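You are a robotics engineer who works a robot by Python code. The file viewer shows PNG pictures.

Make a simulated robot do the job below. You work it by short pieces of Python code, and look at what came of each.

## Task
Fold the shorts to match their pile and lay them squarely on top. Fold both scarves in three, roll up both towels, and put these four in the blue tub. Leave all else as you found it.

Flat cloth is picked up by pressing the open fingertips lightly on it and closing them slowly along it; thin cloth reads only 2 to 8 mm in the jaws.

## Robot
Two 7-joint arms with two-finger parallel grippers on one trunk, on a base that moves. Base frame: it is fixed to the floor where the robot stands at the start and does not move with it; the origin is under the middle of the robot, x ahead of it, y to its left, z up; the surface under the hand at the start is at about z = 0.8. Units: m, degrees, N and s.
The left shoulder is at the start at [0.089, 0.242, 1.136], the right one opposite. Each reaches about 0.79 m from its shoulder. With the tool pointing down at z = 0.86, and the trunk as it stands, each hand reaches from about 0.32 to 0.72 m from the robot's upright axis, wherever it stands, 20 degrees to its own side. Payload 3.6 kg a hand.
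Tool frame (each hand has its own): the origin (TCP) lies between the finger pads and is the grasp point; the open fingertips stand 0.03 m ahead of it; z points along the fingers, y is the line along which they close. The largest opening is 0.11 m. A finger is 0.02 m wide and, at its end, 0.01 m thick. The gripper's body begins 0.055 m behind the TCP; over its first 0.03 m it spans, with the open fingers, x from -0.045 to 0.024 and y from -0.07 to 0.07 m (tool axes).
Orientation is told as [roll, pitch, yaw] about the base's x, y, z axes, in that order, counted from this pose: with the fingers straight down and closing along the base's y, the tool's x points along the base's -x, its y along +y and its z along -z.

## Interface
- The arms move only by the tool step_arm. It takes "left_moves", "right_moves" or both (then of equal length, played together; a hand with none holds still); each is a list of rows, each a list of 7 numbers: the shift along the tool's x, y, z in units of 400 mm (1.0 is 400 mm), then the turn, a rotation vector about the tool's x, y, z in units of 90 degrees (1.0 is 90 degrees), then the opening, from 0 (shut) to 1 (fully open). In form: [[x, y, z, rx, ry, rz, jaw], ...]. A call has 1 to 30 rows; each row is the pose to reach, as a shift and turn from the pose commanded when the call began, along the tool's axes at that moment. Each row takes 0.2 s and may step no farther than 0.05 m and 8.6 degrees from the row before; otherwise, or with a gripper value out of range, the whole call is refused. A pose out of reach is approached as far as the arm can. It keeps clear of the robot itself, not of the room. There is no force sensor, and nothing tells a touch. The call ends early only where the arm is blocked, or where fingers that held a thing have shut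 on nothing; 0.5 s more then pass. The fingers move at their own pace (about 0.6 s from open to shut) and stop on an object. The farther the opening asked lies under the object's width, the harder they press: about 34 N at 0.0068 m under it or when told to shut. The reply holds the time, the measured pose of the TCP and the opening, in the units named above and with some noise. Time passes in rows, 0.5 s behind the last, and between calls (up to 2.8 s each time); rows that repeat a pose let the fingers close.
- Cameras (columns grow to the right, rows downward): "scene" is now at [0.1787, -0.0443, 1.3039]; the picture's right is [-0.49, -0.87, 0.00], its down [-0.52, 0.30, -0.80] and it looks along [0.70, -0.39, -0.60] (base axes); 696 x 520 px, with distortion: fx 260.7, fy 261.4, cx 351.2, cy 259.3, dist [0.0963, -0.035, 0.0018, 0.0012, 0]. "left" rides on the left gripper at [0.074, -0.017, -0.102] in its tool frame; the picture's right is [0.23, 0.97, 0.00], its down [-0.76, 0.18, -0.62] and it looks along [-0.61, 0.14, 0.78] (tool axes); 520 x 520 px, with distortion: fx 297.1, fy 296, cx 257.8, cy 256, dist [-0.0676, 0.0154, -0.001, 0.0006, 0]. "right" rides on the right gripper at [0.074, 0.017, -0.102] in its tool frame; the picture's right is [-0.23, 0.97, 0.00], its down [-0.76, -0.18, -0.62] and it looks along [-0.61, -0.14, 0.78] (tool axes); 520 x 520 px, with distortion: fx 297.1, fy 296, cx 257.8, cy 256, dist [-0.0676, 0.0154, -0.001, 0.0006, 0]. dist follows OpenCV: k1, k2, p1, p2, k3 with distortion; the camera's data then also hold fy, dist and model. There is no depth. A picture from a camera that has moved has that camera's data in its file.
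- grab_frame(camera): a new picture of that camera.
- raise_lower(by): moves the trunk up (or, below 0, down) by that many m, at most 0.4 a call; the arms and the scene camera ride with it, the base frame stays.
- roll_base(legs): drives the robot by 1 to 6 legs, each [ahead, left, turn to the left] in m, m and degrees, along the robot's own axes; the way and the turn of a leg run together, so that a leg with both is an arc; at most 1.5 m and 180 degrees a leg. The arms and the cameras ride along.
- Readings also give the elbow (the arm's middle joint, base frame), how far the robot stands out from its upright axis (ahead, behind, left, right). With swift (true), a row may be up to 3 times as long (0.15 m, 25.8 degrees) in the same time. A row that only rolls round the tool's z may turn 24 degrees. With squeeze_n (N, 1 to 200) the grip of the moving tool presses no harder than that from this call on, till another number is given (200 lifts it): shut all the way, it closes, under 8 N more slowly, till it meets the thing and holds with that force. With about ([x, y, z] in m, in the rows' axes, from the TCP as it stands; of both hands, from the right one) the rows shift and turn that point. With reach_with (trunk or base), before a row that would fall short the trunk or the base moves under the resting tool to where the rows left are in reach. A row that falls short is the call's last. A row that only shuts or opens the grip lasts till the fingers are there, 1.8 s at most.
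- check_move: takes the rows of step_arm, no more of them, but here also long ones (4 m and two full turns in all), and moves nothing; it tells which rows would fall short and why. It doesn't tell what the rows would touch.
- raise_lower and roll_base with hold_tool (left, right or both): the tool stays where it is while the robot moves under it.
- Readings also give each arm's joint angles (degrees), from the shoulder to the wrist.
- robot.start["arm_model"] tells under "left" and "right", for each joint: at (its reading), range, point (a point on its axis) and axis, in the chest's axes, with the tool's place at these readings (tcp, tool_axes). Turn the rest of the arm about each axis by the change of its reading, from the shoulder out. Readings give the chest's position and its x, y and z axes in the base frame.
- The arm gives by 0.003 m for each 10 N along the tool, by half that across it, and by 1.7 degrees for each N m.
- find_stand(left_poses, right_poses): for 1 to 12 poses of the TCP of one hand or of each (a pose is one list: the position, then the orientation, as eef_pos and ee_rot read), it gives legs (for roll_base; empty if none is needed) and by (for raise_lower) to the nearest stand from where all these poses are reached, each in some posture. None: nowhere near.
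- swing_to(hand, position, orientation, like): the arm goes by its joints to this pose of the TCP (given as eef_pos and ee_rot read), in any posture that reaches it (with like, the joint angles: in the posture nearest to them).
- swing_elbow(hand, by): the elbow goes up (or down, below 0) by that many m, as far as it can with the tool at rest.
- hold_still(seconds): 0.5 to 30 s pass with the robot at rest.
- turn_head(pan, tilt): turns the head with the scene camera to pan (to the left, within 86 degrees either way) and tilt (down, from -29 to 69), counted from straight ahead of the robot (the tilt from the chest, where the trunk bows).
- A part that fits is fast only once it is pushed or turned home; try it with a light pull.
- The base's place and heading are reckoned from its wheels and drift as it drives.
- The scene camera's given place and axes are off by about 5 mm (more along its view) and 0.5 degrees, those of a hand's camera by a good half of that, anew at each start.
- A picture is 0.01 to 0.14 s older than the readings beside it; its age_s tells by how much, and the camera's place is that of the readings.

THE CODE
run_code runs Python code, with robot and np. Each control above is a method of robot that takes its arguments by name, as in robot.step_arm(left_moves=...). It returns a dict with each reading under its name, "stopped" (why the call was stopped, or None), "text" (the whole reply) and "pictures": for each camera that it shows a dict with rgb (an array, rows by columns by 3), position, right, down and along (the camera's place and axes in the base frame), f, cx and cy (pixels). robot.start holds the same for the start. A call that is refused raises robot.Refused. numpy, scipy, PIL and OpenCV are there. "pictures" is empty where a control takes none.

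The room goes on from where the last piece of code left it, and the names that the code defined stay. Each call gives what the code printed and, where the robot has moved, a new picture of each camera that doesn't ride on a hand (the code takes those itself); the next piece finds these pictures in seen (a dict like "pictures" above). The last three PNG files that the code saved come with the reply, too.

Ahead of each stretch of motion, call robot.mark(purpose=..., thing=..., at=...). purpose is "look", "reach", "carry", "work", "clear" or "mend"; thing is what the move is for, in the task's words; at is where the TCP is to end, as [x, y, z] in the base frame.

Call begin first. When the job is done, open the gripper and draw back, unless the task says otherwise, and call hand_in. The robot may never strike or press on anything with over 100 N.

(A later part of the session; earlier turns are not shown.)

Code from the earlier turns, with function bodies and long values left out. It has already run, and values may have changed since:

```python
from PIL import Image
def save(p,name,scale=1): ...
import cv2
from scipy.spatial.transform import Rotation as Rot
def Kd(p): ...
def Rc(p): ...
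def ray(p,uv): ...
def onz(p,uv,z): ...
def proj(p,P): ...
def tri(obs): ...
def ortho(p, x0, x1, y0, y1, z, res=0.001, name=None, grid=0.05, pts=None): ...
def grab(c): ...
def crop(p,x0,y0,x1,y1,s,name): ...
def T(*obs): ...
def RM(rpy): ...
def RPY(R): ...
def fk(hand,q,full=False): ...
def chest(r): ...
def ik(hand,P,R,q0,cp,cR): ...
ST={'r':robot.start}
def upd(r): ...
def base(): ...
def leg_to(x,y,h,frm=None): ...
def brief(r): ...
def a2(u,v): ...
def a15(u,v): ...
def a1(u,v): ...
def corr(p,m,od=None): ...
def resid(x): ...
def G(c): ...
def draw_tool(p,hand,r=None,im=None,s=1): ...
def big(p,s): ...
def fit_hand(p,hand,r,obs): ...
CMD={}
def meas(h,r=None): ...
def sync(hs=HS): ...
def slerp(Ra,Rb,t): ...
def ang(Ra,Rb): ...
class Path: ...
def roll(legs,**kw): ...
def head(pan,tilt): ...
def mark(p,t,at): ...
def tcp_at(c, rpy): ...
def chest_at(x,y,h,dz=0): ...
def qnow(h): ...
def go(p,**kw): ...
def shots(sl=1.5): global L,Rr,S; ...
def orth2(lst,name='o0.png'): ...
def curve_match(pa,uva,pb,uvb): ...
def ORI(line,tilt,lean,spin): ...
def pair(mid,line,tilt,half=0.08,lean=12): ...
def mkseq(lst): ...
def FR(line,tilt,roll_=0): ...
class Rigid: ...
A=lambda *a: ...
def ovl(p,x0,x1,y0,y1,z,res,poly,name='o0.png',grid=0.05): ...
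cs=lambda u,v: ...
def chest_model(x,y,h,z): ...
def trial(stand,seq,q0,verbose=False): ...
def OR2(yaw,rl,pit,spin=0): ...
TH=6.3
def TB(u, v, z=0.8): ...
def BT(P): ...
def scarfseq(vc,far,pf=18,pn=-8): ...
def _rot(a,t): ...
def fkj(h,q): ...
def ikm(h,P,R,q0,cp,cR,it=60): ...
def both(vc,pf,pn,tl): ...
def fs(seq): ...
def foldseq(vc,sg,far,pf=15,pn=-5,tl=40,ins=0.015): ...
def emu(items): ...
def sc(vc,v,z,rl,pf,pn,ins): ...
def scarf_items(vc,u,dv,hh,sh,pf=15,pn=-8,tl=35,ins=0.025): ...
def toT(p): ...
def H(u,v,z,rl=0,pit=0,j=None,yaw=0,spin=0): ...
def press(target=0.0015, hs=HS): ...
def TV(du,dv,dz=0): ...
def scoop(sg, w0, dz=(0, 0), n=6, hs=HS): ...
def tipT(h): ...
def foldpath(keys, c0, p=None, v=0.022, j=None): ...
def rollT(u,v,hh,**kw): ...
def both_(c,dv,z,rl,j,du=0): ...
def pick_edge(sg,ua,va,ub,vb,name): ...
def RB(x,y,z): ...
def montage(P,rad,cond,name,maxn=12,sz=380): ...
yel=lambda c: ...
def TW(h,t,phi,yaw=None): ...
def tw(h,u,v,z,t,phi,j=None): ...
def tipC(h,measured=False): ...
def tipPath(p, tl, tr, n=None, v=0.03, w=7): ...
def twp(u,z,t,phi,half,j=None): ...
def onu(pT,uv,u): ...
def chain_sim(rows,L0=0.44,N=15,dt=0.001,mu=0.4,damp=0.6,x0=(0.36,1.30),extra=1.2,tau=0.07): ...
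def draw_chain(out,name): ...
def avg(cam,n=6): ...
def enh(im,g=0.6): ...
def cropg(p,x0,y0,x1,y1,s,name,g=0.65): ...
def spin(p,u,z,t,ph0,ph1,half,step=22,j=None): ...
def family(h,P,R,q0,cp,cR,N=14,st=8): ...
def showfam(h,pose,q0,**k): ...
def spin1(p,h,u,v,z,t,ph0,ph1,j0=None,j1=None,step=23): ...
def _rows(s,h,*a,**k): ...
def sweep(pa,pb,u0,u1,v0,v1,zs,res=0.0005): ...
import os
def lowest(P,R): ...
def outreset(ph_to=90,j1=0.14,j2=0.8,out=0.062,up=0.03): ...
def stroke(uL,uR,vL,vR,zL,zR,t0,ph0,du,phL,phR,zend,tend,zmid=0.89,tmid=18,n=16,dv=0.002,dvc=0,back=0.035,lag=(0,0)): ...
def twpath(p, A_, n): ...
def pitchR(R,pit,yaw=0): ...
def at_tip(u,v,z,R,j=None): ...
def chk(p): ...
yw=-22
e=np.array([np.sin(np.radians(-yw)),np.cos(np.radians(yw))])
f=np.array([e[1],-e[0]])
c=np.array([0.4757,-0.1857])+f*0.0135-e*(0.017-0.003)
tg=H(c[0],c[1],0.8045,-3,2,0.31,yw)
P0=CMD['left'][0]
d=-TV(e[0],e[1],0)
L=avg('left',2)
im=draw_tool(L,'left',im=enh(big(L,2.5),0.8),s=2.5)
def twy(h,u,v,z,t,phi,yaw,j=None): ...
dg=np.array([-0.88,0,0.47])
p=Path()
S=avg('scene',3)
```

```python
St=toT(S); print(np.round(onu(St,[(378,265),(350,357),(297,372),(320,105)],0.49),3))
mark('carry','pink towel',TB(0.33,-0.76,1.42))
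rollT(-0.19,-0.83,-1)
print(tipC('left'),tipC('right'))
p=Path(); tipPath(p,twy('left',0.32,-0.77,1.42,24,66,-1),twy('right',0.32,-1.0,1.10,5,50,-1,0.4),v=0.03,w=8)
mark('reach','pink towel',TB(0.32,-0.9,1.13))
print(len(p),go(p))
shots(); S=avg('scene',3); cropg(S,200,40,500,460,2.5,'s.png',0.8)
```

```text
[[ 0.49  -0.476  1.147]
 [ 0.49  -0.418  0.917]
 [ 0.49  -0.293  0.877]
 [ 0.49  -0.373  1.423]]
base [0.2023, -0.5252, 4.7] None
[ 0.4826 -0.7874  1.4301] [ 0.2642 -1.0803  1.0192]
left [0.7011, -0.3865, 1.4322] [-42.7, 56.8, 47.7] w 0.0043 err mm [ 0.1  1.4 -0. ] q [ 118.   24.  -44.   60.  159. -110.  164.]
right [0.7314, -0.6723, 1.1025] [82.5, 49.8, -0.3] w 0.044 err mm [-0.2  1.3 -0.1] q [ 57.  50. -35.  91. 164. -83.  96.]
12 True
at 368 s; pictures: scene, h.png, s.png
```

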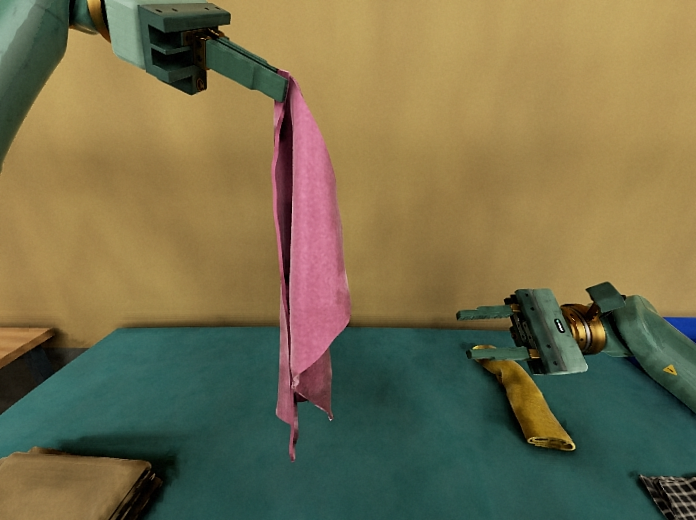

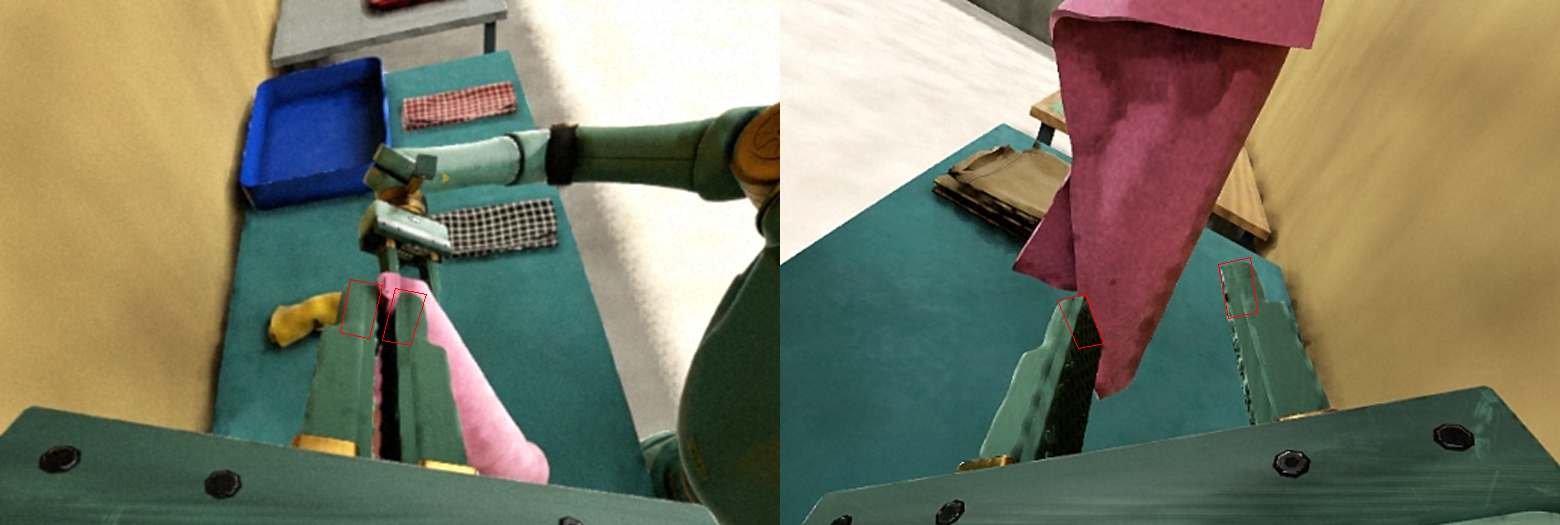

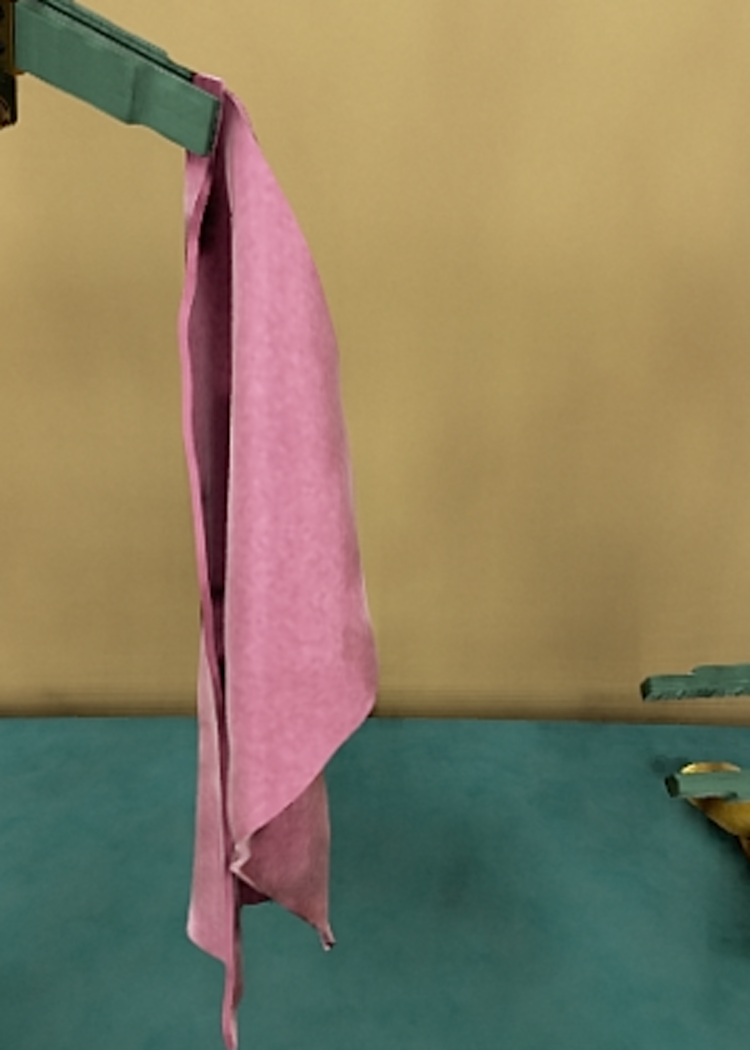

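```python
S=G('scene'); Rr=G('right')
cropg(S,260,240,380,470,5,'s.png',0.7); cropg(Rr,140,0,380,280,4,'r.png',0.7)
Rt=toT(Rr); St=toT(S)
im=np.asarray(Image.open('s.png')).copy()
for uv,col in (((355,32),(255,0,0)),((183,10),(0,255,0)),((213,265),(0,0,255)),((156,179),(255,255,0))):
    r_=ray(Rt,[uv])[0]; X=np.array(Rt['position'])+np.linspace(0.2,0.6,41)[:,None]*r_
    q=(proj(St,X)-[260,240]+0.5)*5
    cv2.polylines(im,[q.astype(np.int32)],False,col,1)
Image.fromarray(im).save('s.png')
```

```text
at 371 s; pictures: r.png, s.png
```

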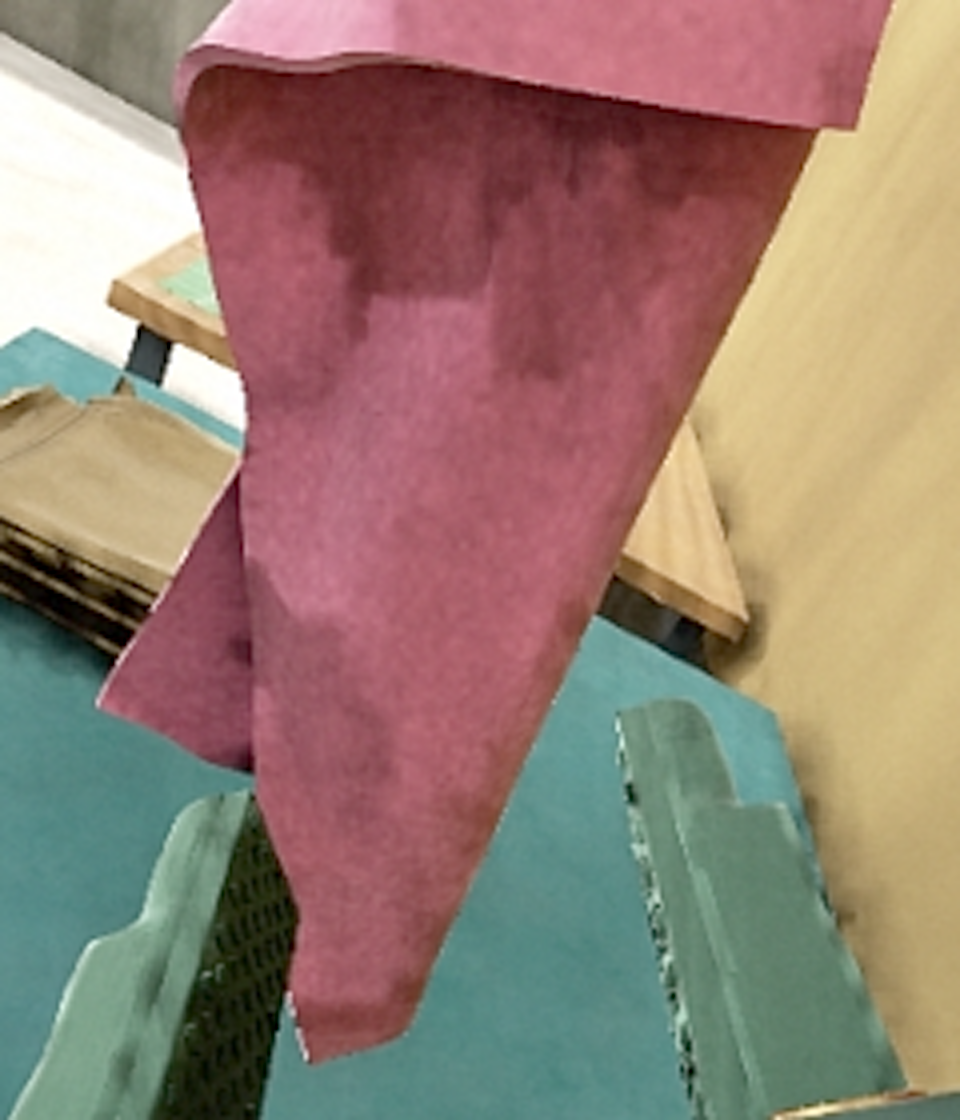

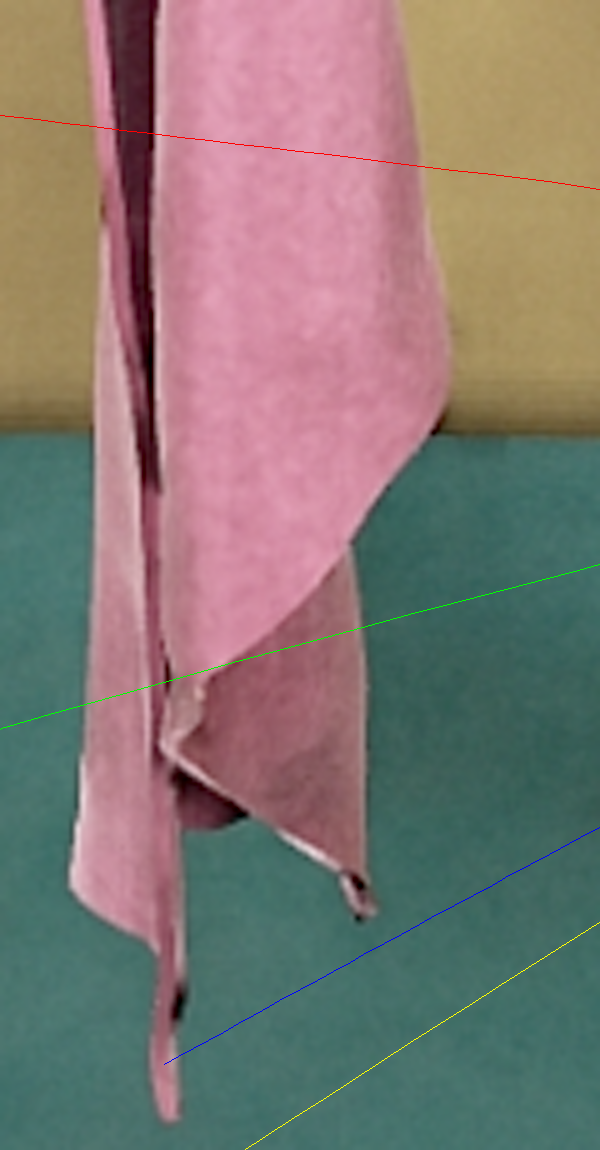

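```python
for u,v in ((0.2,-0.77),(0.15,-0.75),(0.2,-0.70)):
  for yaw,t,ph in ((-45,24,66),(-60,24,66),(-75,24,66),(-60,24,50),(-75,30,50)):
    p=Path().to(l=twy('left',u,v,1.38,t,ph,yaw),n=6)
    tx=chk(p); print(u,v,yaw,t,ph,'OK' if 'every row' in tx else tx[26:120])
for yaw in (0,20,40):
  for t in (-20,-40,-55,-70):
    p=Path().to(r=twy('right',0.22,-0.88,1.13,t,90,yaw),n=6)
    tx=chk(p); print('R',yaw,t,'OK' if 'every row' in tx else tx[26:120])
```

```text
0.2 -0.77 -45 24 66 : row 2, 3, 4, 5, 6 (row 2: joint 5, 7 at its end (1 is at the shoulder); short by 0.007 m and
0.2 -0.77 -60 24 66 : row 2, 3, 4, 5, 6 (row 2: joint 5, 7 at its end (1 is at the shoulder); short by 0.013 m and
0.2 -0.77 -75 24 66 : row 2, 3, 4, 5, 6 (row 2: joint 5, 7 at its end (1 is at the shoulder); short by 0.017 m and
0.2 -0.77 -60 24 50 : row 2, 3, 4, 5, 6 (row 2: joint 5, 7 at its end (1 is at the shoulder); short by 0.009 m and
0.2 -0.77 -75 30 50 : row 2, 3, 4, 5, 6 (row 2: joint 5, 7 at its end (1 is at the shoulder); short by 0.016 m and
0.15 -0.75 -45 24 66 : row 2, 3, 4, 5, 6 (row 2: joint 5, 7 at its end (1 is at the shoulder); short by 0.014 m and
0.15 -0.75 -60 24 66 : row 2, 3, 4, 5, 6 (row 2: joint 5, 7 at its end (1 is at the shoulder); short by 0.022 m and
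0.15 -0.75 -75 24 66 : row 2, 3, 4, 5, 6 (row 2: joint 5, 7 at its end (1 is at the shoulder); short by 0.027 m and
0.15 -0.75 -60 24 50 : row 2, 3, 4, 5, 6 (row 2: joint 5, 7 at its end (1 is at the shoulder); short by 0.017 m and
0.15 -0.75 -75 30 50 : row 2, 3, 4, 5, 6 (row 2: joint 5, 7 at its end (1 is at the shoulder); short by 0.024 m and
0.2 -0.7 -45 24 66 : row 2, 3, 4, 5, 6 (row 2: joint 5, 7 at its end (1 is at the shoulder); short by 0.016 m and
0.2 -0.7 -60 24 66 : row 2, 3, 4, 5, 6 (row 2: joint 5, 7 at its end (1 is at the shoulder); short by 0.02 m and 
0.2 -0.7 -75 24 66 : row 1, 2, 3, 4, 5, 6 (row 1: joint 5, 7 at its end (1 is at the shoulder); short by 0.004 m 
0.2 -0.7 -60 24 50 : row 2, 3, 4, 5, 6 (row 2: joint 5, 7 at its end (1 is at the shoulder); short by 0.016 m and
0.2 -0.7 -75 30 50 : row 2, 3, 4, 5, 6 (row 2: joint 5, 7 at its end (1 is at the shoulder); short by 0.02 m and 
R 0 -20 OK
R 0 -40 OK
R 0 -55 OK
R 0 -70 t: row 6 (row 6: the arm would meet the robot's body; short by 0.031 m and 15.0 degrees; anoth
R 20 -20 OK
R 20 -40 OK
R 20 -55 t: row 6 (row 6: the arm would meet the robot's body; short by 0.021 m and 11.0 degrees; anoth
R 20 -70 t: row 4, 5, 6 (row 4: joint 5 at its end (1 is at the shoulder); short by 0.011 m and 6.0 deg
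R 40 -20 t: row 3, 4, 5, 6 (row 3: joint 5 at its end (1 is at the shoulder); short by 0.012 m and 6.0 
R 40 -40 t: row 3, 4, 5, 6 (row 3: joint 5 at its end (1 is at the shoulder); short by 0.023 m and 11.0
R 40 -55 t: row 3, 4, 5, 6 (row 3: joint 5 at its end (1 is at the shoulder); short by 0.028 m and 15.0
R 40 -70 t: row 2, 3, 4, 5, 6 (row 2: joint 5 at its end (1 is at the shoulder); short by 0.007 m and 4
at 374 s; pictures: scene
```

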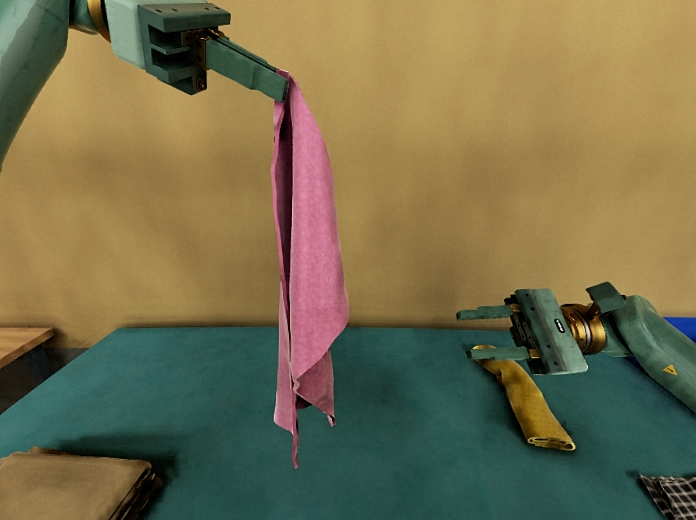

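```python
Rr=G('right'); Rt=toT(Rr)
r_=ray(Rt,[(355,32)])[0]
for s_ in (0.30,0.33,0.36,0.39,0.42): X=np.array(Rt['position'])+s_*r_; print(np.round(X,3),round(np.linalg.norm(X-tipC('left')),3))
cp,cR=chest(ST['r'])
q0=np.array(qnow('right'),float)
for yaw in (0,-25,-50):
  for t in (-35,-50,-65):
    row=[]
    q=q0.copy()
    for ph in (90,110,130,150,170,190):
        P_,R_,_=twy('right',0.37,-0.81,1.13,t,ph,yaw)
        q,e_,m=ikm('right',P_,R_,q,cp,cR); row.append('%d:%s'%(ph,('m%d q7=%d'%(m,q[6])) if e_<0.002 else 'x'))
    print(yaw,t,row)
```

```text
[ 0.363 -0.834  1.185] 0.248
[ 0.371 -0.805  1.185] 0.243
[ 0.379 -0.776  1.186] 0.241
[ 0.386 -0.747  1.187] 0.243
[ 0.394 -0.718  1.188] 0.249
0 -35 ['90:m16 q7=126', '110:m16 q7=145', '130:m10 q7=159', '150:x', '170:x', '190:x']
0 -50 ['90:m5 q7=121', '110:m5 q7=141', '130:m5 q7=156', '150:x', '170:x', '190:x']
0 -65 ['90:x', '110:x', '130:x', '150:x', '170:x', '190:x']
-25 -35 ['90:m25 q7=99', '110:m25 q7=119', '130:m25 q7=139', '150:m18 q7=153', '170:m7 q7=164', '190:x']
-25 -50 ['90:m9 q7=90', '110:m9 q7=110', '130:m9 q7=130', '150:m11 q7=148', '170:m5 q7=162', '190:x']
-25 -65 ['90:x', '110:x', '130:x', '150:x', '170:x', '190:x']
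-50 -35 ['90:m23 q7=64', '110:m23 q7=83', '130:m23 q7=103', '150:m23 q7=123', '170:m23 q7=143', '190:m17 q7=154']
-50 -50 ['90:m5 q7=56', '110:m5 q7=76', '130:m5 q7=96', '150:m5 q7=116', '170:m5 q7=136', '190:m7 q7=152']
-50 -65 ['90:x', '110:x', '130:x', '150:x', '170:x', '190:x']
at 376 s; pictures: none, as the robot has not moved
```

```python
for u,v,z in ((0.26,-0.76,1.34),(0.22,-0.74,1.34),(0.26,-0.70,1.34)):
  for t in (50,58,66):
    p=Path().to(l=twy('left',0.29,(v-0.77)/2,1.38,t-8,50,-1),n=4).to(l=twy('left',u,v,z,t,0,-1),n=3).to(l=twy('left',u,v,z,t,-50,-1),n=3)
    tx=chk(p); print(u,v,t,'OK' if 'every row' in tx else tx[26:120])
S=G('scene'); print(np.round(onu(toT(S),[(333,422),(295,465)],0.33),3), np.round(onu(toT(S),[(295,465)],0.26),3))
```

```text
0.26 -0.76 50 : row 5, 6, 7, 8, 9, 10 (row 5: joint 5 at its end (1 is at the shoulder); short by 0.005 m an
0.26 -0.76 58 : row 4, 5, 6, 7, 8, 9, 10 (row 4: joint 5, 7 at its end (1 is at the shoulder); short by 0.01
0.26 -0.76 66 : row 3, 4, 5, 6, 7, 8, 9, 10 (row 3: joint 5, 7 at its end (1 is at the shoulder); short by 0
0.22 -0.74 50 : row 5, 6, 7, 8, 9, 10 (row 5: joint 5, 7 at its end (1 is at the shoulder); short by 0.022 m
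0.22 -0.74 58 : row 3, 4, 5, 6, 7, 8, 9, 10 (row 3: joint 5, 7 at its end (1 is at the shoulder); short by 0
0.22 -0.74 66 : row 3, 4, 5, 6, 7, 8, 9, 10 (row 3: joint 5, 7 at its end (1 is at the shoulder); short by 0
0.26 -0.7 50 : row 4, 5, 6, 7, 8, 9, 10 (row 4: joint 5, 7 at its end (1 is at the shoulder); short by 0.00
0.26 -0.7 58 : row 3, 4, 5, 6, 7, 8, 9, 10 (row 3: joint 5, 7 at its end (1 is at the shoulder); short by 0
0.26 -0.7 66 : row 2, 3, 4, 5, 6, 7, 8, 9, 10 (row 2: joint 5, 7 at its end (1 is at the shoulder); short b
[[ 0.33  -0.802  0.917]
 [ 0.33  -0.729  0.813]] [[ 0.26  -0.75   0.927]]
at 376 s; pictures: scene
```

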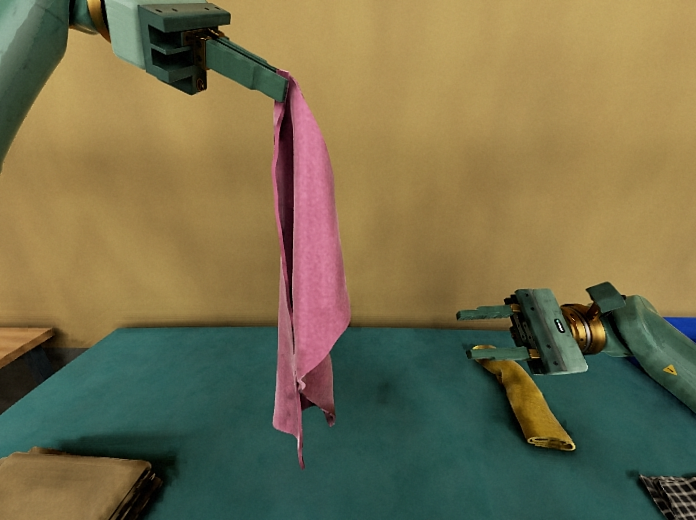

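```python
for yaw in (35,55,75):
  for t in (48,56,64):
    p=Path().to(l=twy('left',0.32,-0.77,1.38,t-14,45,yaw*0.6),n=3).to(l=twy('left',0.31,-0.77,1.33,t,0,yaw),n=3).to(l=twy('left',0.30,-0.77,1.32,t,-45,yaw),n=2).to(l=twy('left',0.30,-0.77,1.31,t,-45-yaw,yaw),n=3)
    tx=chk(p); print(yaw,t,'OK' if 'every row' in tx else tx[26:120])
```

```text
35 48 OK
35 56 OK
35 64 OK
55 48 OK
55 56 OK
55 64 OK
75 48 OK
75 56 OK
75 64 OK
at 376 s; pictures: scene
```

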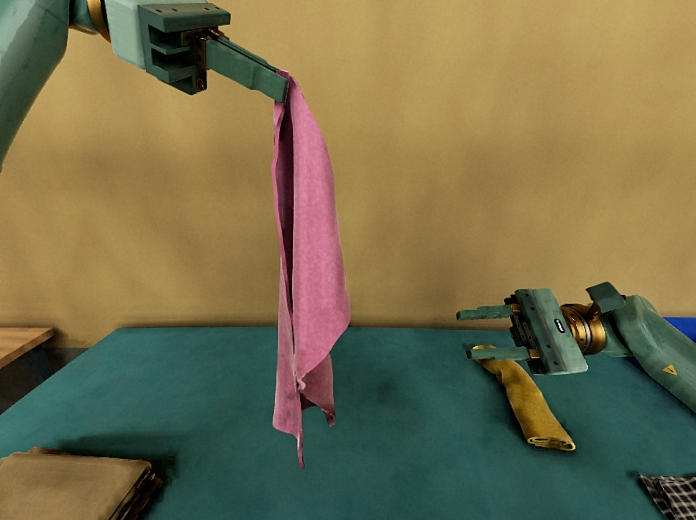

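```python
p=Path()
from scipy.interpolate import PchipInterpolator
K=np.array([(0.32,-0.77,1.42,24,66,-1),(0.32,-0.77,1.39,48,42,24),(0.31,-0.77,1.35,63,-5,42),(0.30,-0.77,1.32,66,-52,45),(0.30,-0.77,1.295,66,-68,45)],float)
KR=np.array([(0.32,-1.0,1.10,5,50,-1),(0.30,-0.99,1.06,-12,72,-1),(0.28,-0.96,1.02,-25,90,-1)],float)
fL=PchipInterpolator(np.linspace(0,1,len(K)),K); fR=PchipInterpolator(np.linspace(0,1,len(KR)),KR); N=12
for i in range(1,N+1): p.to(l=twy('left',*fL(i/N)),r=twy('right',*fR(i/N),0.3),n=1)
showfam('right',twy('right',0.28,-0.82,1.06,-45,90,-1),qnow('right'),N=3,st=20)
mark('work','pink towel',TB(0.30,-0.77,1.32))
print(go(p,swift=True))
shots(); S=avg('scene',2); cropg(S,200,100,500,500,2.5,'s.png',0.8); print(ST['r']['right_elbow'] if 'right_elbow' in ST['r'] else list(ST['r'].keys()))
```

```text
[ 53.  26. -70.  84. 221. -73.  63.] m -57 elb [ 0.09 -1.19  0.96] wr [ 0.28 -0.98  0.9 ] 0.0001
[ 46.  23. -59.  84. 208. -71.  70.] m -44 elb [ 0.07 -1.17  0.94] wr [ 0.28 -0.98  0.9 ] 0.0001
[ 40.  19. -48.  84. 196. -70.  79.] m -32 elb [ 0.05 -1.15  0.91] wr [ 0.28 -0.98  0.9 ] 0.0001
[ 30.   7. -28.  84. 173. -76.  98.] m -9 elb [ 0.01 -1.1   0.88] wr [ 0.28 -0.98  0.9 ] 0.0001
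[ 27.  -0. -19.  84. 163. -82. 108.] m 1 elb [ 0.   -1.06  0.88] wr [ 0.28 -0.98  0.9 ] 0.0001
[ 25.  -9.  -9.  84. 155. -90. 118.] m 9 elb [-0.01 -1.02  0.88] wr [ 0.28 -0.98  0.9 ] 0.0001
left [0.6737, -0.409, 1.3223] [-9.5, -22.2, -14.8] w 0.0043 err mm [-0.5  0.8 -0.1] q [ 125.   22.  -61.   82.  153. -137.  100.]
right [0.6871, -0.6344, 1.0076] [179.6, 64.9, 95.1] w 0.033 err mm [-0.1  1.1  0.3] q [ 26.  20.  -8.  89. 164. -95. 127.]
True
[0.4202, -0.8542, 0.892]
at 380 s; pictures: scene, h.png, s.png
```

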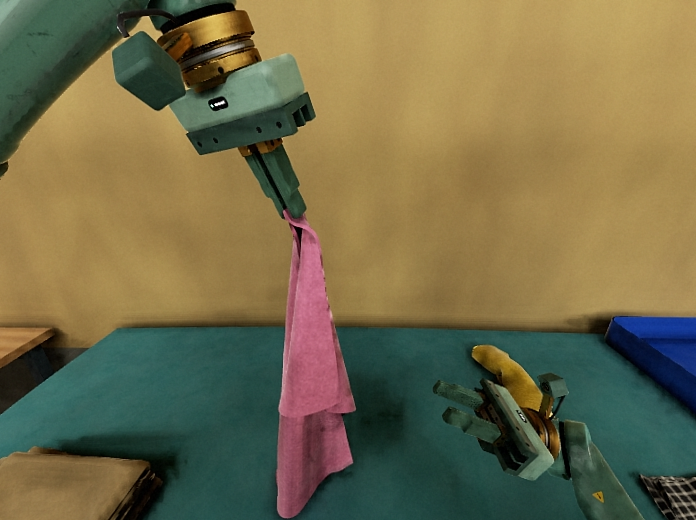

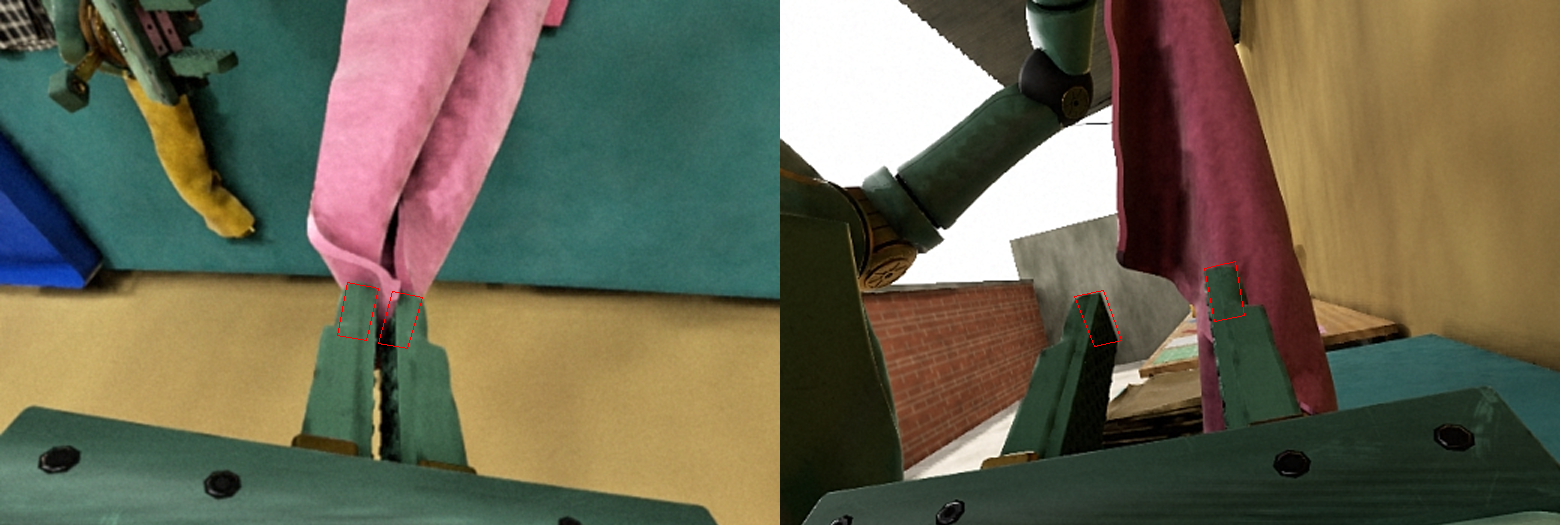

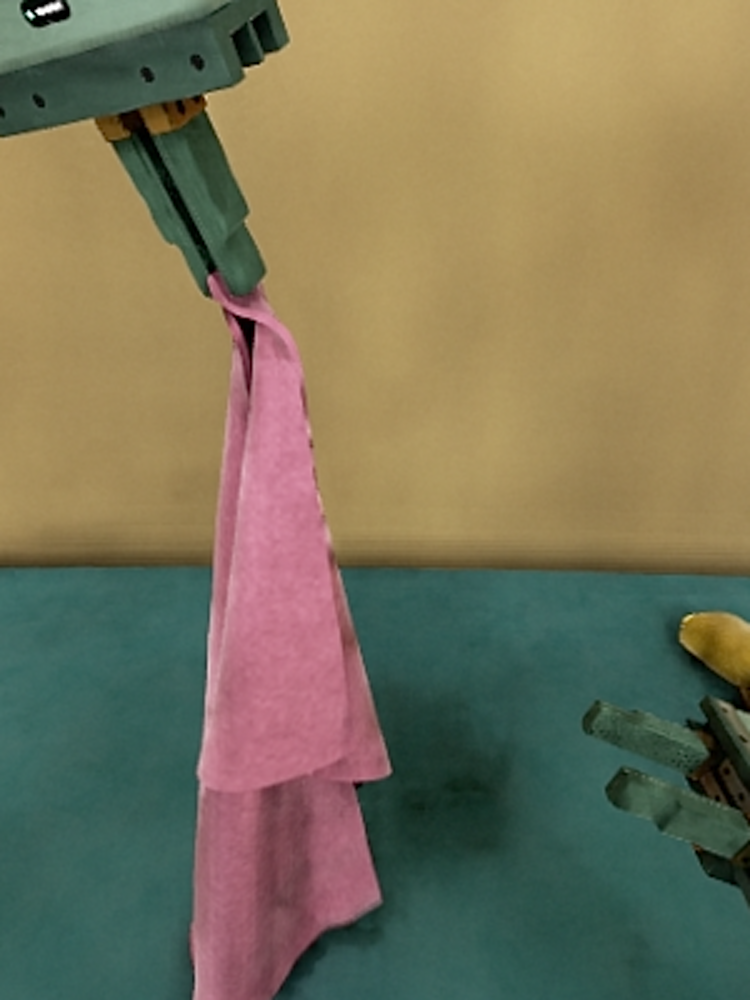

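```python
ims=[];fr=[]
for k in range(3):
    S=G('scene'); Rr=G('right'); fr.append((S,Rr))
    cropg(S,300,340,400,440,5,'t.png',0.7); a=np.asarray(Image.open('t.png'))
    cropg(Rr,190,110,315,235,4,'t.png',0.55); b=np.asarray(Image.open('t.png')); ims.append(np.vstack([a,b]))
Image.fromarray(np.hstack(ims)).save('m.png'); os.remove('t.png')
```

```text
at 382 s; pictures: m.png
```

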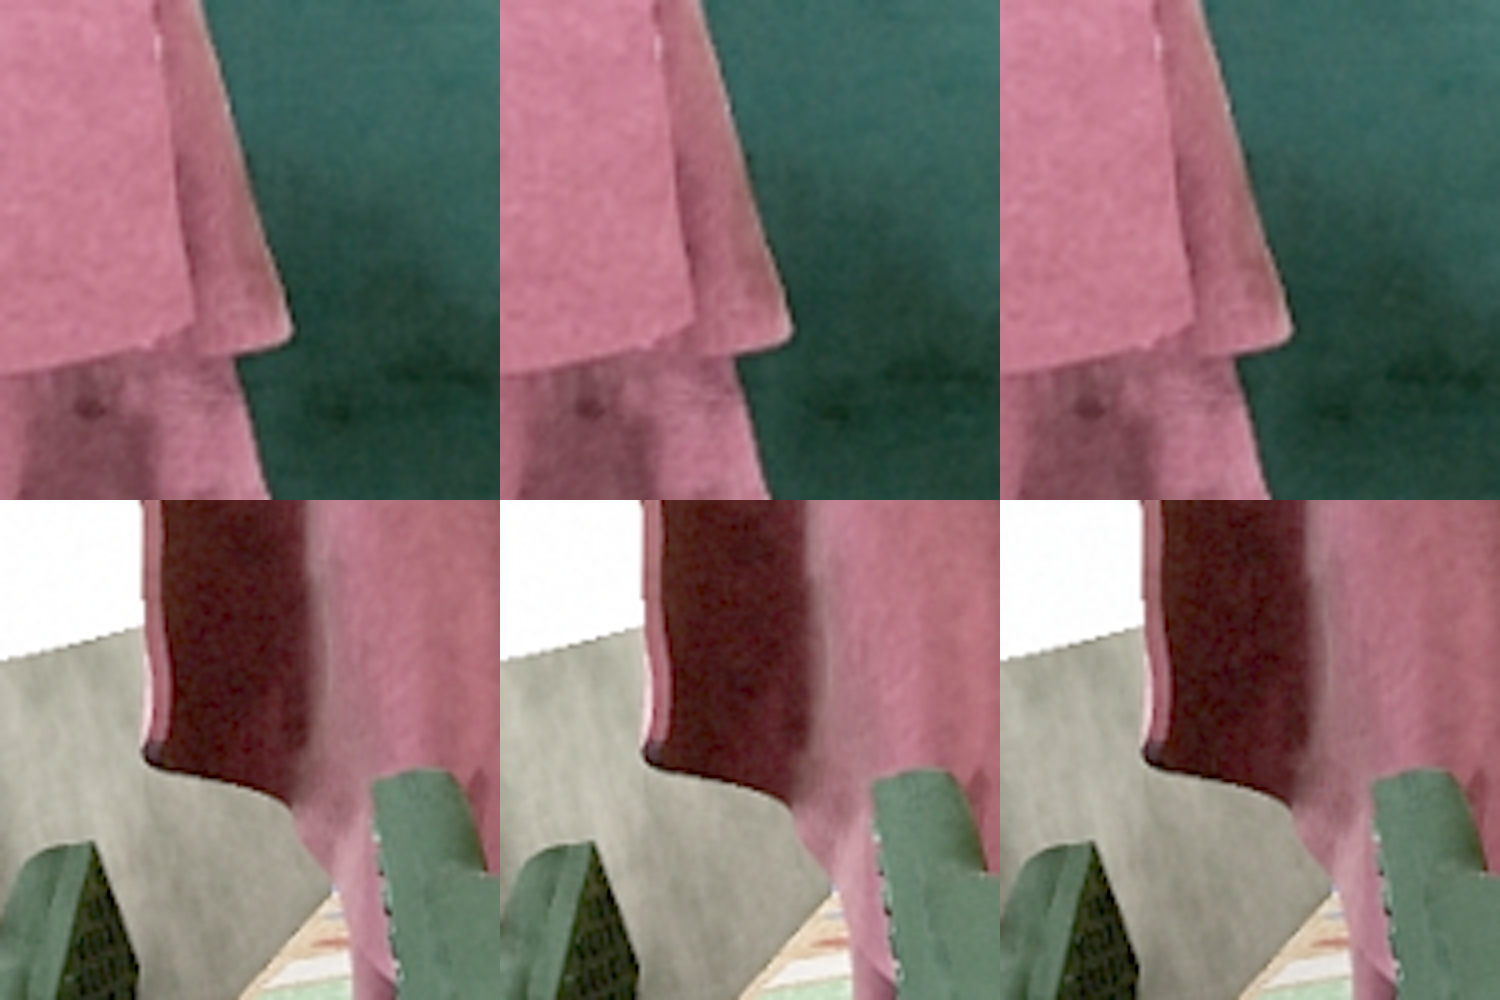

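```python
St=toT(S);Rt=toT(Rr)
B,err=tri([(St,(337.6,404.3)),(Rt,(228,172.5))]); print(B,err,np.linalg.norm(B-tipC('left')))
def epi(pa,uv,pb,curve,d0=0.1,d1=0.8):
    r_=ray(pa,[uv])[0]; X=np.array(pa['position'])+np.linspace(d0,d1,1500)[:,None]*r_; q=proj(pb,X)
    c=np.array(curve,float); cc=np.vstack([np.linspace(c[i],c[i+1],60) for i in range(len(c)-1)])
    D=np.linalg.norm(q[:,None]-cc[None],axis=2); i=np.unravel_index(D.argmin(),D.shape)[0]; return np.round(X[i],3),round(D.min(),1)
edge=[(338,404),(334,370),(331,340),(326,300),(321,255)]
for uv in ((228,140),(227,110),(224,50)): print('short',epi(Rt,uv,St,edge))
for uv in ((240,178),(255,182),(262,186)): print('long',epi(Rt,uv,St,[(338,404),(330,409),(300,415),(280,413)]))
for uv in ((300,230),(310,150),(330,200)): print(np.round(onu(Rt,[uv],0.3),3))
cropg(Rr,150,0,420,330,3.5,'r.png',0.6); cropg(S,250,200,400,520,4,'s.png',0.7)
```

```text
[ 0.2493 -0.8154  1.0489] [array([0.2, 2.7]), array([ 1.9, -2.5])] 0.25533121187361174
short (array([ 0.254, -0.814,  1.076]), np.float64(0.3))
short (array([ 0.258, -0.811,  1.103]), np.float64(0.2))
short (array([ 0.267, -0.807,  1.156]), np.float64(0.3))
long (array([ 0.256, -0.808,  1.04 ]), np.float64(0.1))
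long (array([ 0.271, -0.815,  1.033]), np.float64(2.3))
long (array([ 0.276, -0.814,  1.028]), np.float64(3.2))
[[ 0.3   -0.971  1.005]]
[[ 0.3   -1.07   1.031]]
[[ 0.3   -1.08   1.026]]
at 382 s; pictures: r.png, s.png
```

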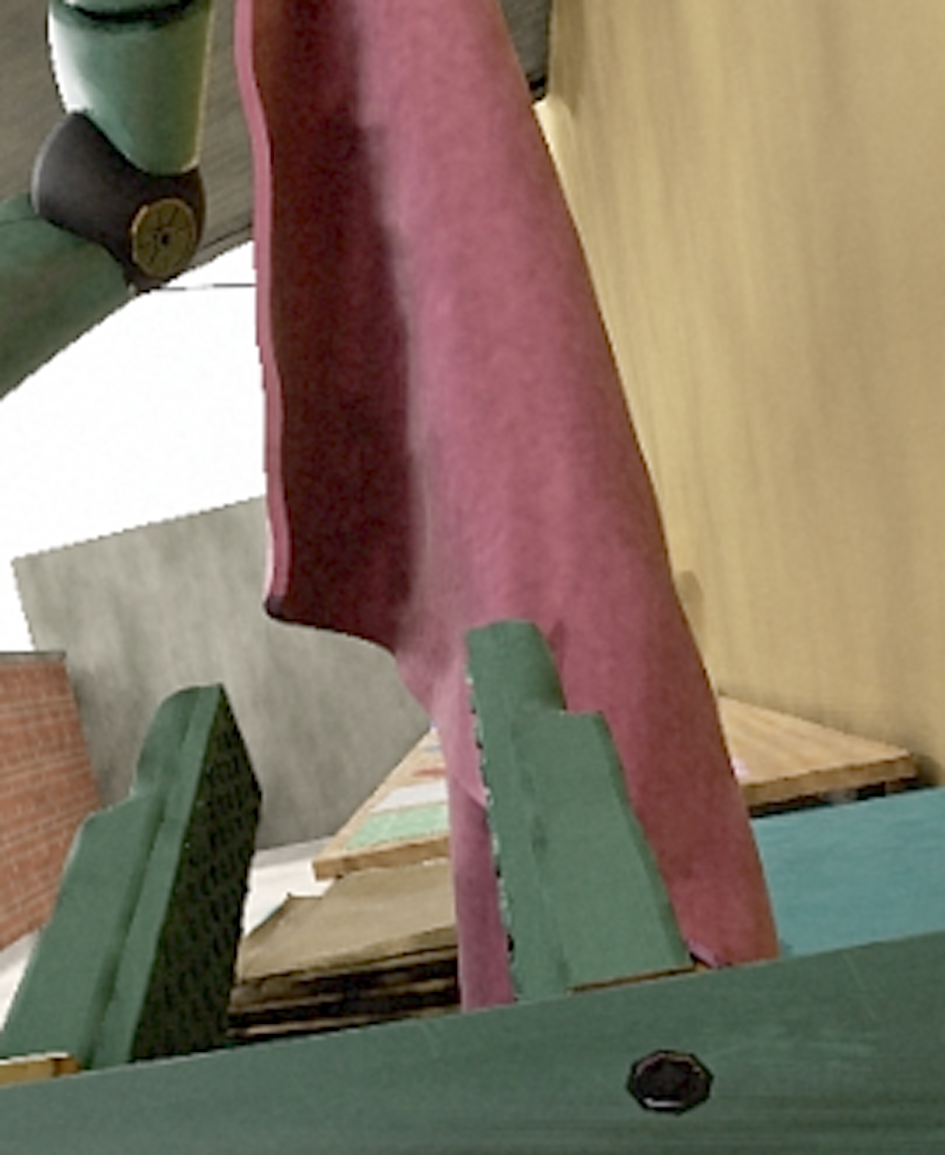

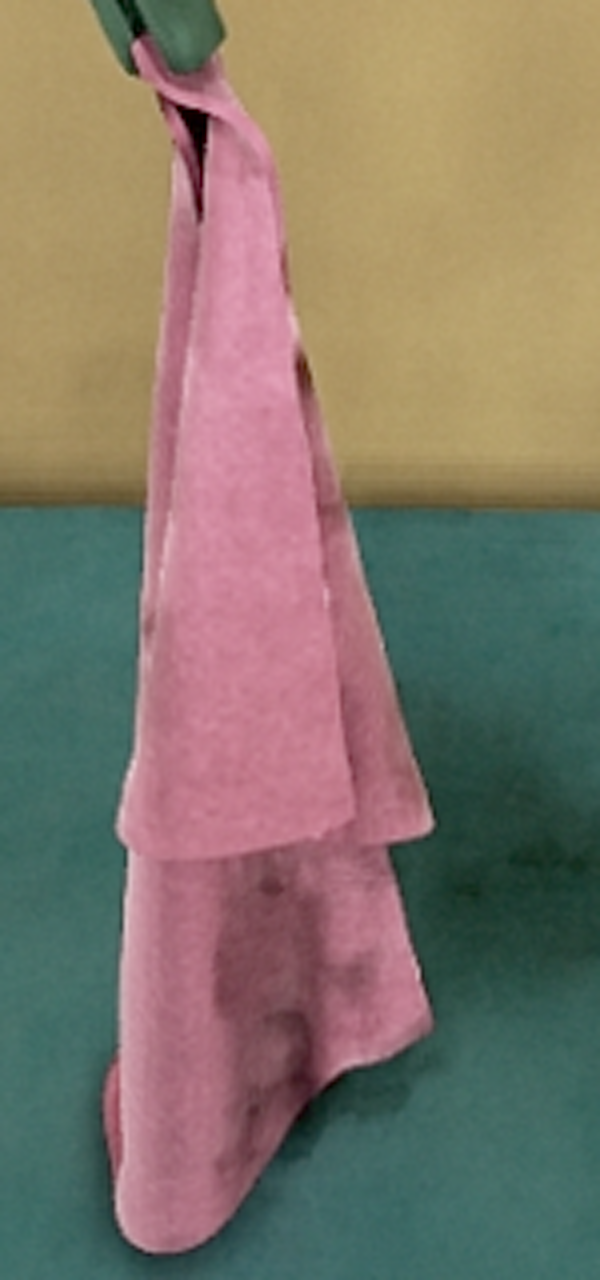

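```python
Rg=TW('right',-50,90,-20); zt=Rot.from_euler('z',-TH,degrees=True).apply(Rg[:,2]); xt=Rot.from_euler('z',-TH,degrees=True).apply(Rg[:,0]); print(zt,xt)
tipg=B+0.026*zt-0.002*xt
pre=tipg-0.045*zt
showfam('right',at_tip(*pre,Rg),qnow('right'),N=4,st=12)
p=Path(); tipPath(p,None,at_tip(*pre,Rg,0.28),v=0.025)
print(chk(p))
```

```text
[0.2198 0.604  0.766 ] [-0.262  -0.7198  0.6428]
[ 15.   6. -28.  94. 174. -66.  72.] m -10 elb [-0.06 -1.09  0.86] wr [ 0.2  -0.96  0.86] 0.0
[ 13.   1. -23.  94. 168. -68.  79.] m -4 elb [-0.07 -1.07  0.86] wr [ 0.2  -0.96  0.86] 0.0
[ 11.  -3. -18.  94. 162. -72.  85.] m 2 elb [-0.08 -1.04  0.86] wr [ 0.2  -0.96  0.86] 0.0
[ 10.  -8. -13.  94. 156. -77.  91.] m 8 elb [-0.09 -1.02  0.86] wr [ 0.2  -0.96  0.86] 0.0
[  9. -19.  -3.  94. 148. -88. 103.] m 4 elb [-0.09 -0.97  0.87] wr [ 0.2  -0.96  0.86] 0.0
[  9. -24.   3.  94. 145. -95. 109.] m -1 elb [-0.09 -0.94  0.88] wr [ 0.2  -0.96  0.86] 0.0
[   9.  -30.    8.   94.  143. -102.  114.] m -7 elb [-0.09 -0.92  0.89] wr [ 0.2  -0.96  0.86] 0.0
[  10.  -35.   14.   94.  141. -109.  120.] m -12 elb [-0.08 -0.9   0.91] wr [ 0.2  -0.96  0.86] 0.0
every row is in reach
at 382 s; pictures: scene
```

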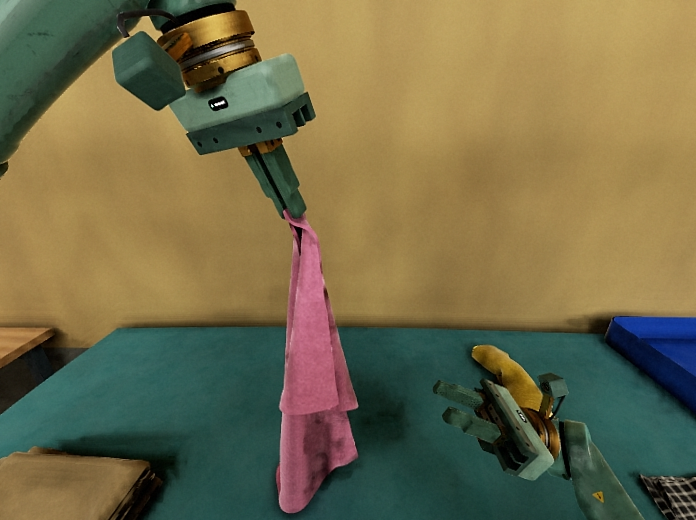

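```python
pre=tipg+np.array([0,-0.045,0.0])
showfam('right',at_tip(*pre,Rg),qnow('right'),N=3,st=12)
p=Path(); tipPath(p,None,at_tip(*pre,Rg,0.28),v=0.025)
mark('reach','pink towel',TB(*(tipg-0.03*zt)))
print(go(p)); print(ST['r']['right_elbow'])
S=G('scene'); Rr=G('right')
im=draw_tool(Rr,'right',im=enh(big(Rr,3),0.6),s=3); Image.fromarray(im[:900,400:1200]).save('r.png'); cropg(S,270,330,430,470,6,'s.png',0.7)
```

```text
[ 15.   3. -22. 100. 165. -63.  82.] m -1 elb [-0.06 -1.08  0.86] wr [ 0.21 -0.98  0.9 ] 0.0
[ 13.  -2. -17. 100. 159. -67.  89.] m 5 elb [-0.07 -1.05  0.86] wr [ 0.21 -0.98  0.9 ] 0.0
[ 12.  -7. -12. 100. 154. -71.  96.] m 10 elb [-0.07 -1.03  0.86] wr [ 0.21 -0.98  0.9 ] 0.0
[ 11. -18.  -2. 100. 145. -83. 108.] m 5 elb [-0.08 -0.97  0.87] wr [ 0.21 -0.98  0.9 ] 0.0
[ 11. -23.   3. 100. 142. -90. 113.] m 0 elb [-0.08 -0.95  0.88] wr [ 0.21 -0.98  0.9 ] 0.0
[ 11. -29.   8. 100. 140. -97. 119.] m -6 elb [-0.08 -0.92  0.89] wr [ 0.21 -0.98  0.9 ] 0.0
right [0.643, -0.5124, 1.0445] [180.0, 40.0, 76.2] w 0.03 err mm [ 0.   1.5 -0.1] q [ 12.  -6. -13. 100. 154. -70.  94.]
True
[0.34, -0.7169, 0.8579]
at 385 s; pictures: scene, r.png, s.png
```

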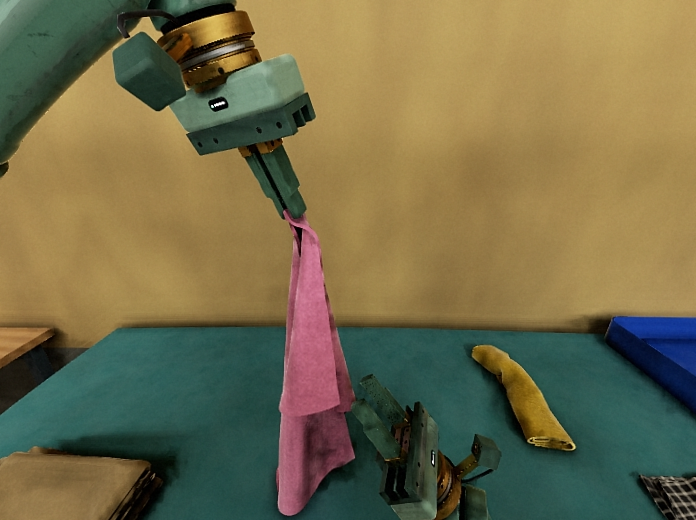

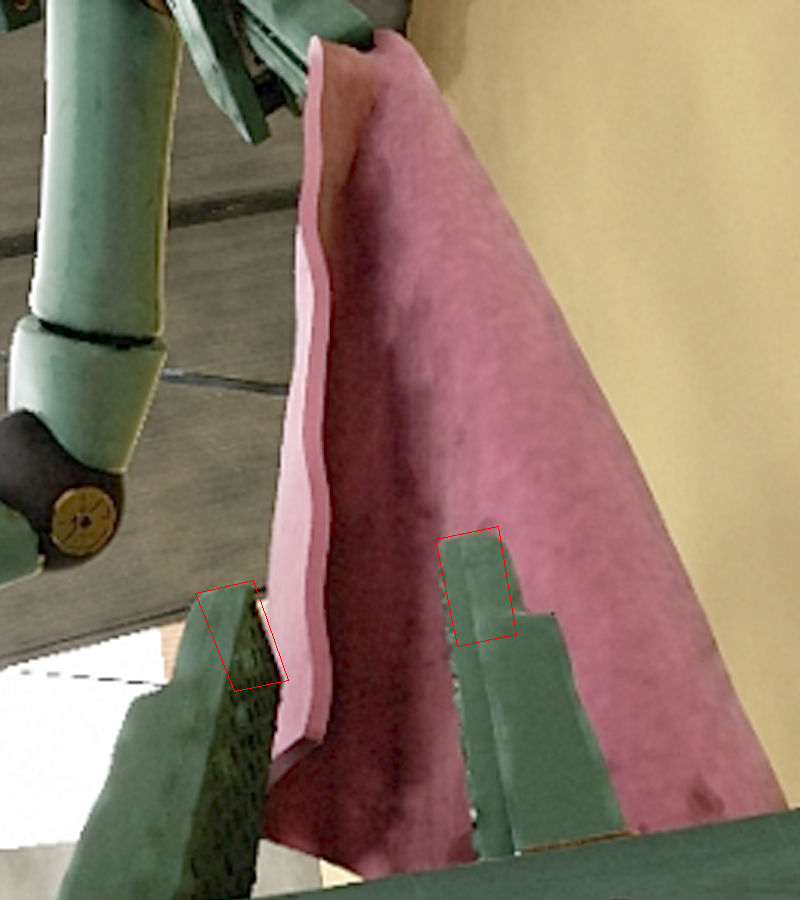

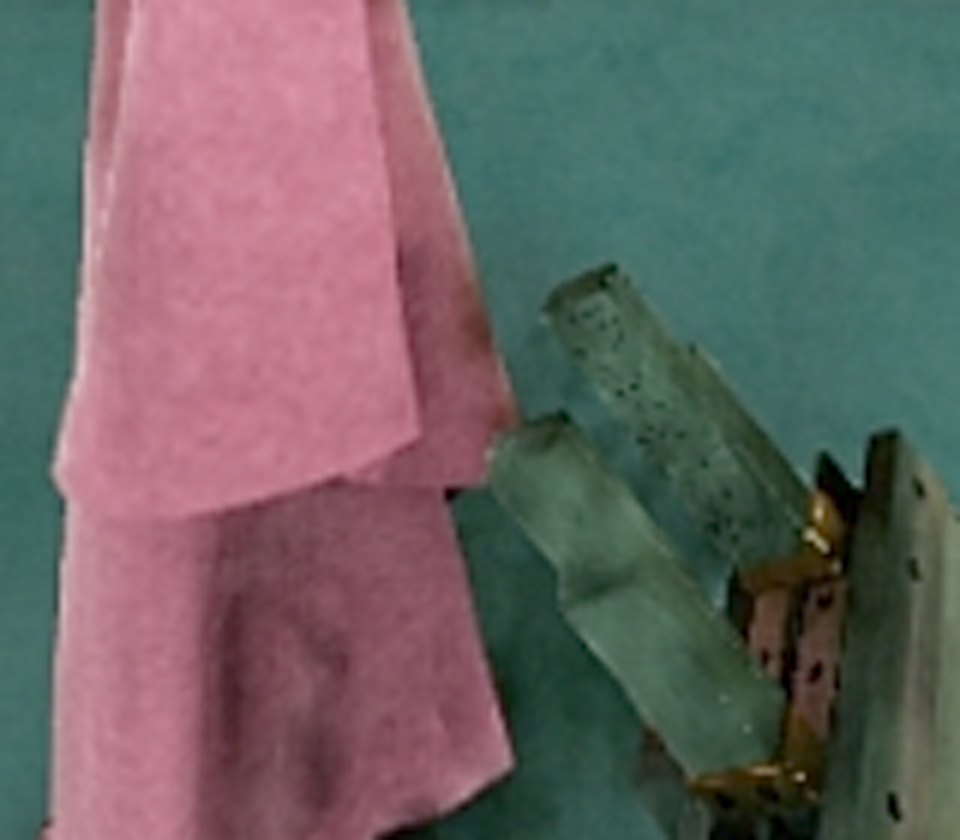

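```python
St=toT(S);Rt0=Rt;Rt=toT(Rr)
B2,err=tri([(St,(339.3,402.4)),(Rt,(239.0,245.6))]); print(B2,err)
B3,err=tri([(Rt0,(228,172.5)),(Rt,(239.0,245.6))]); print(B3,err)
Bm=(B2+B3)/2
tipg=Bm+0.025*zt-0.002*xt+np.array([-0.003,0,0])
print(tipg)
p=Path(); tipPath(p,None,at_tip(*tipg,Rg,0.28),v=0.016)
print(go(p))
S=G('scene'); Rr=G('right')
im=draw_tool(Rr,'right',im=enh(big(Rr,3),0.6),s=3); Image.fromarray(im[:900,400:1200]).save('r.png'); cropg(S,270,330,430,470,6,'s.png',0.7)
```

```text
[ 0.2506 -0.8168  1.054 ] [array([-0.2,  0.8]), array([ 1. , -1.1])]
[ 0.2487 -0.832   1.0477] [array([-1.6, -1.7]), array([2.4, 3.2])]
[ 0.2527 -0.8079  1.0687]
right [0.6361, -0.4773, 1.0461] [180.0, 39.9, 76.2] w 0.03 err mm [-0.1  1.7  0.4] q [ 13.  -6. -19.  98. 155. -66.  87.]
True
at 387 s; pictures: scene, r.png, s.png
```

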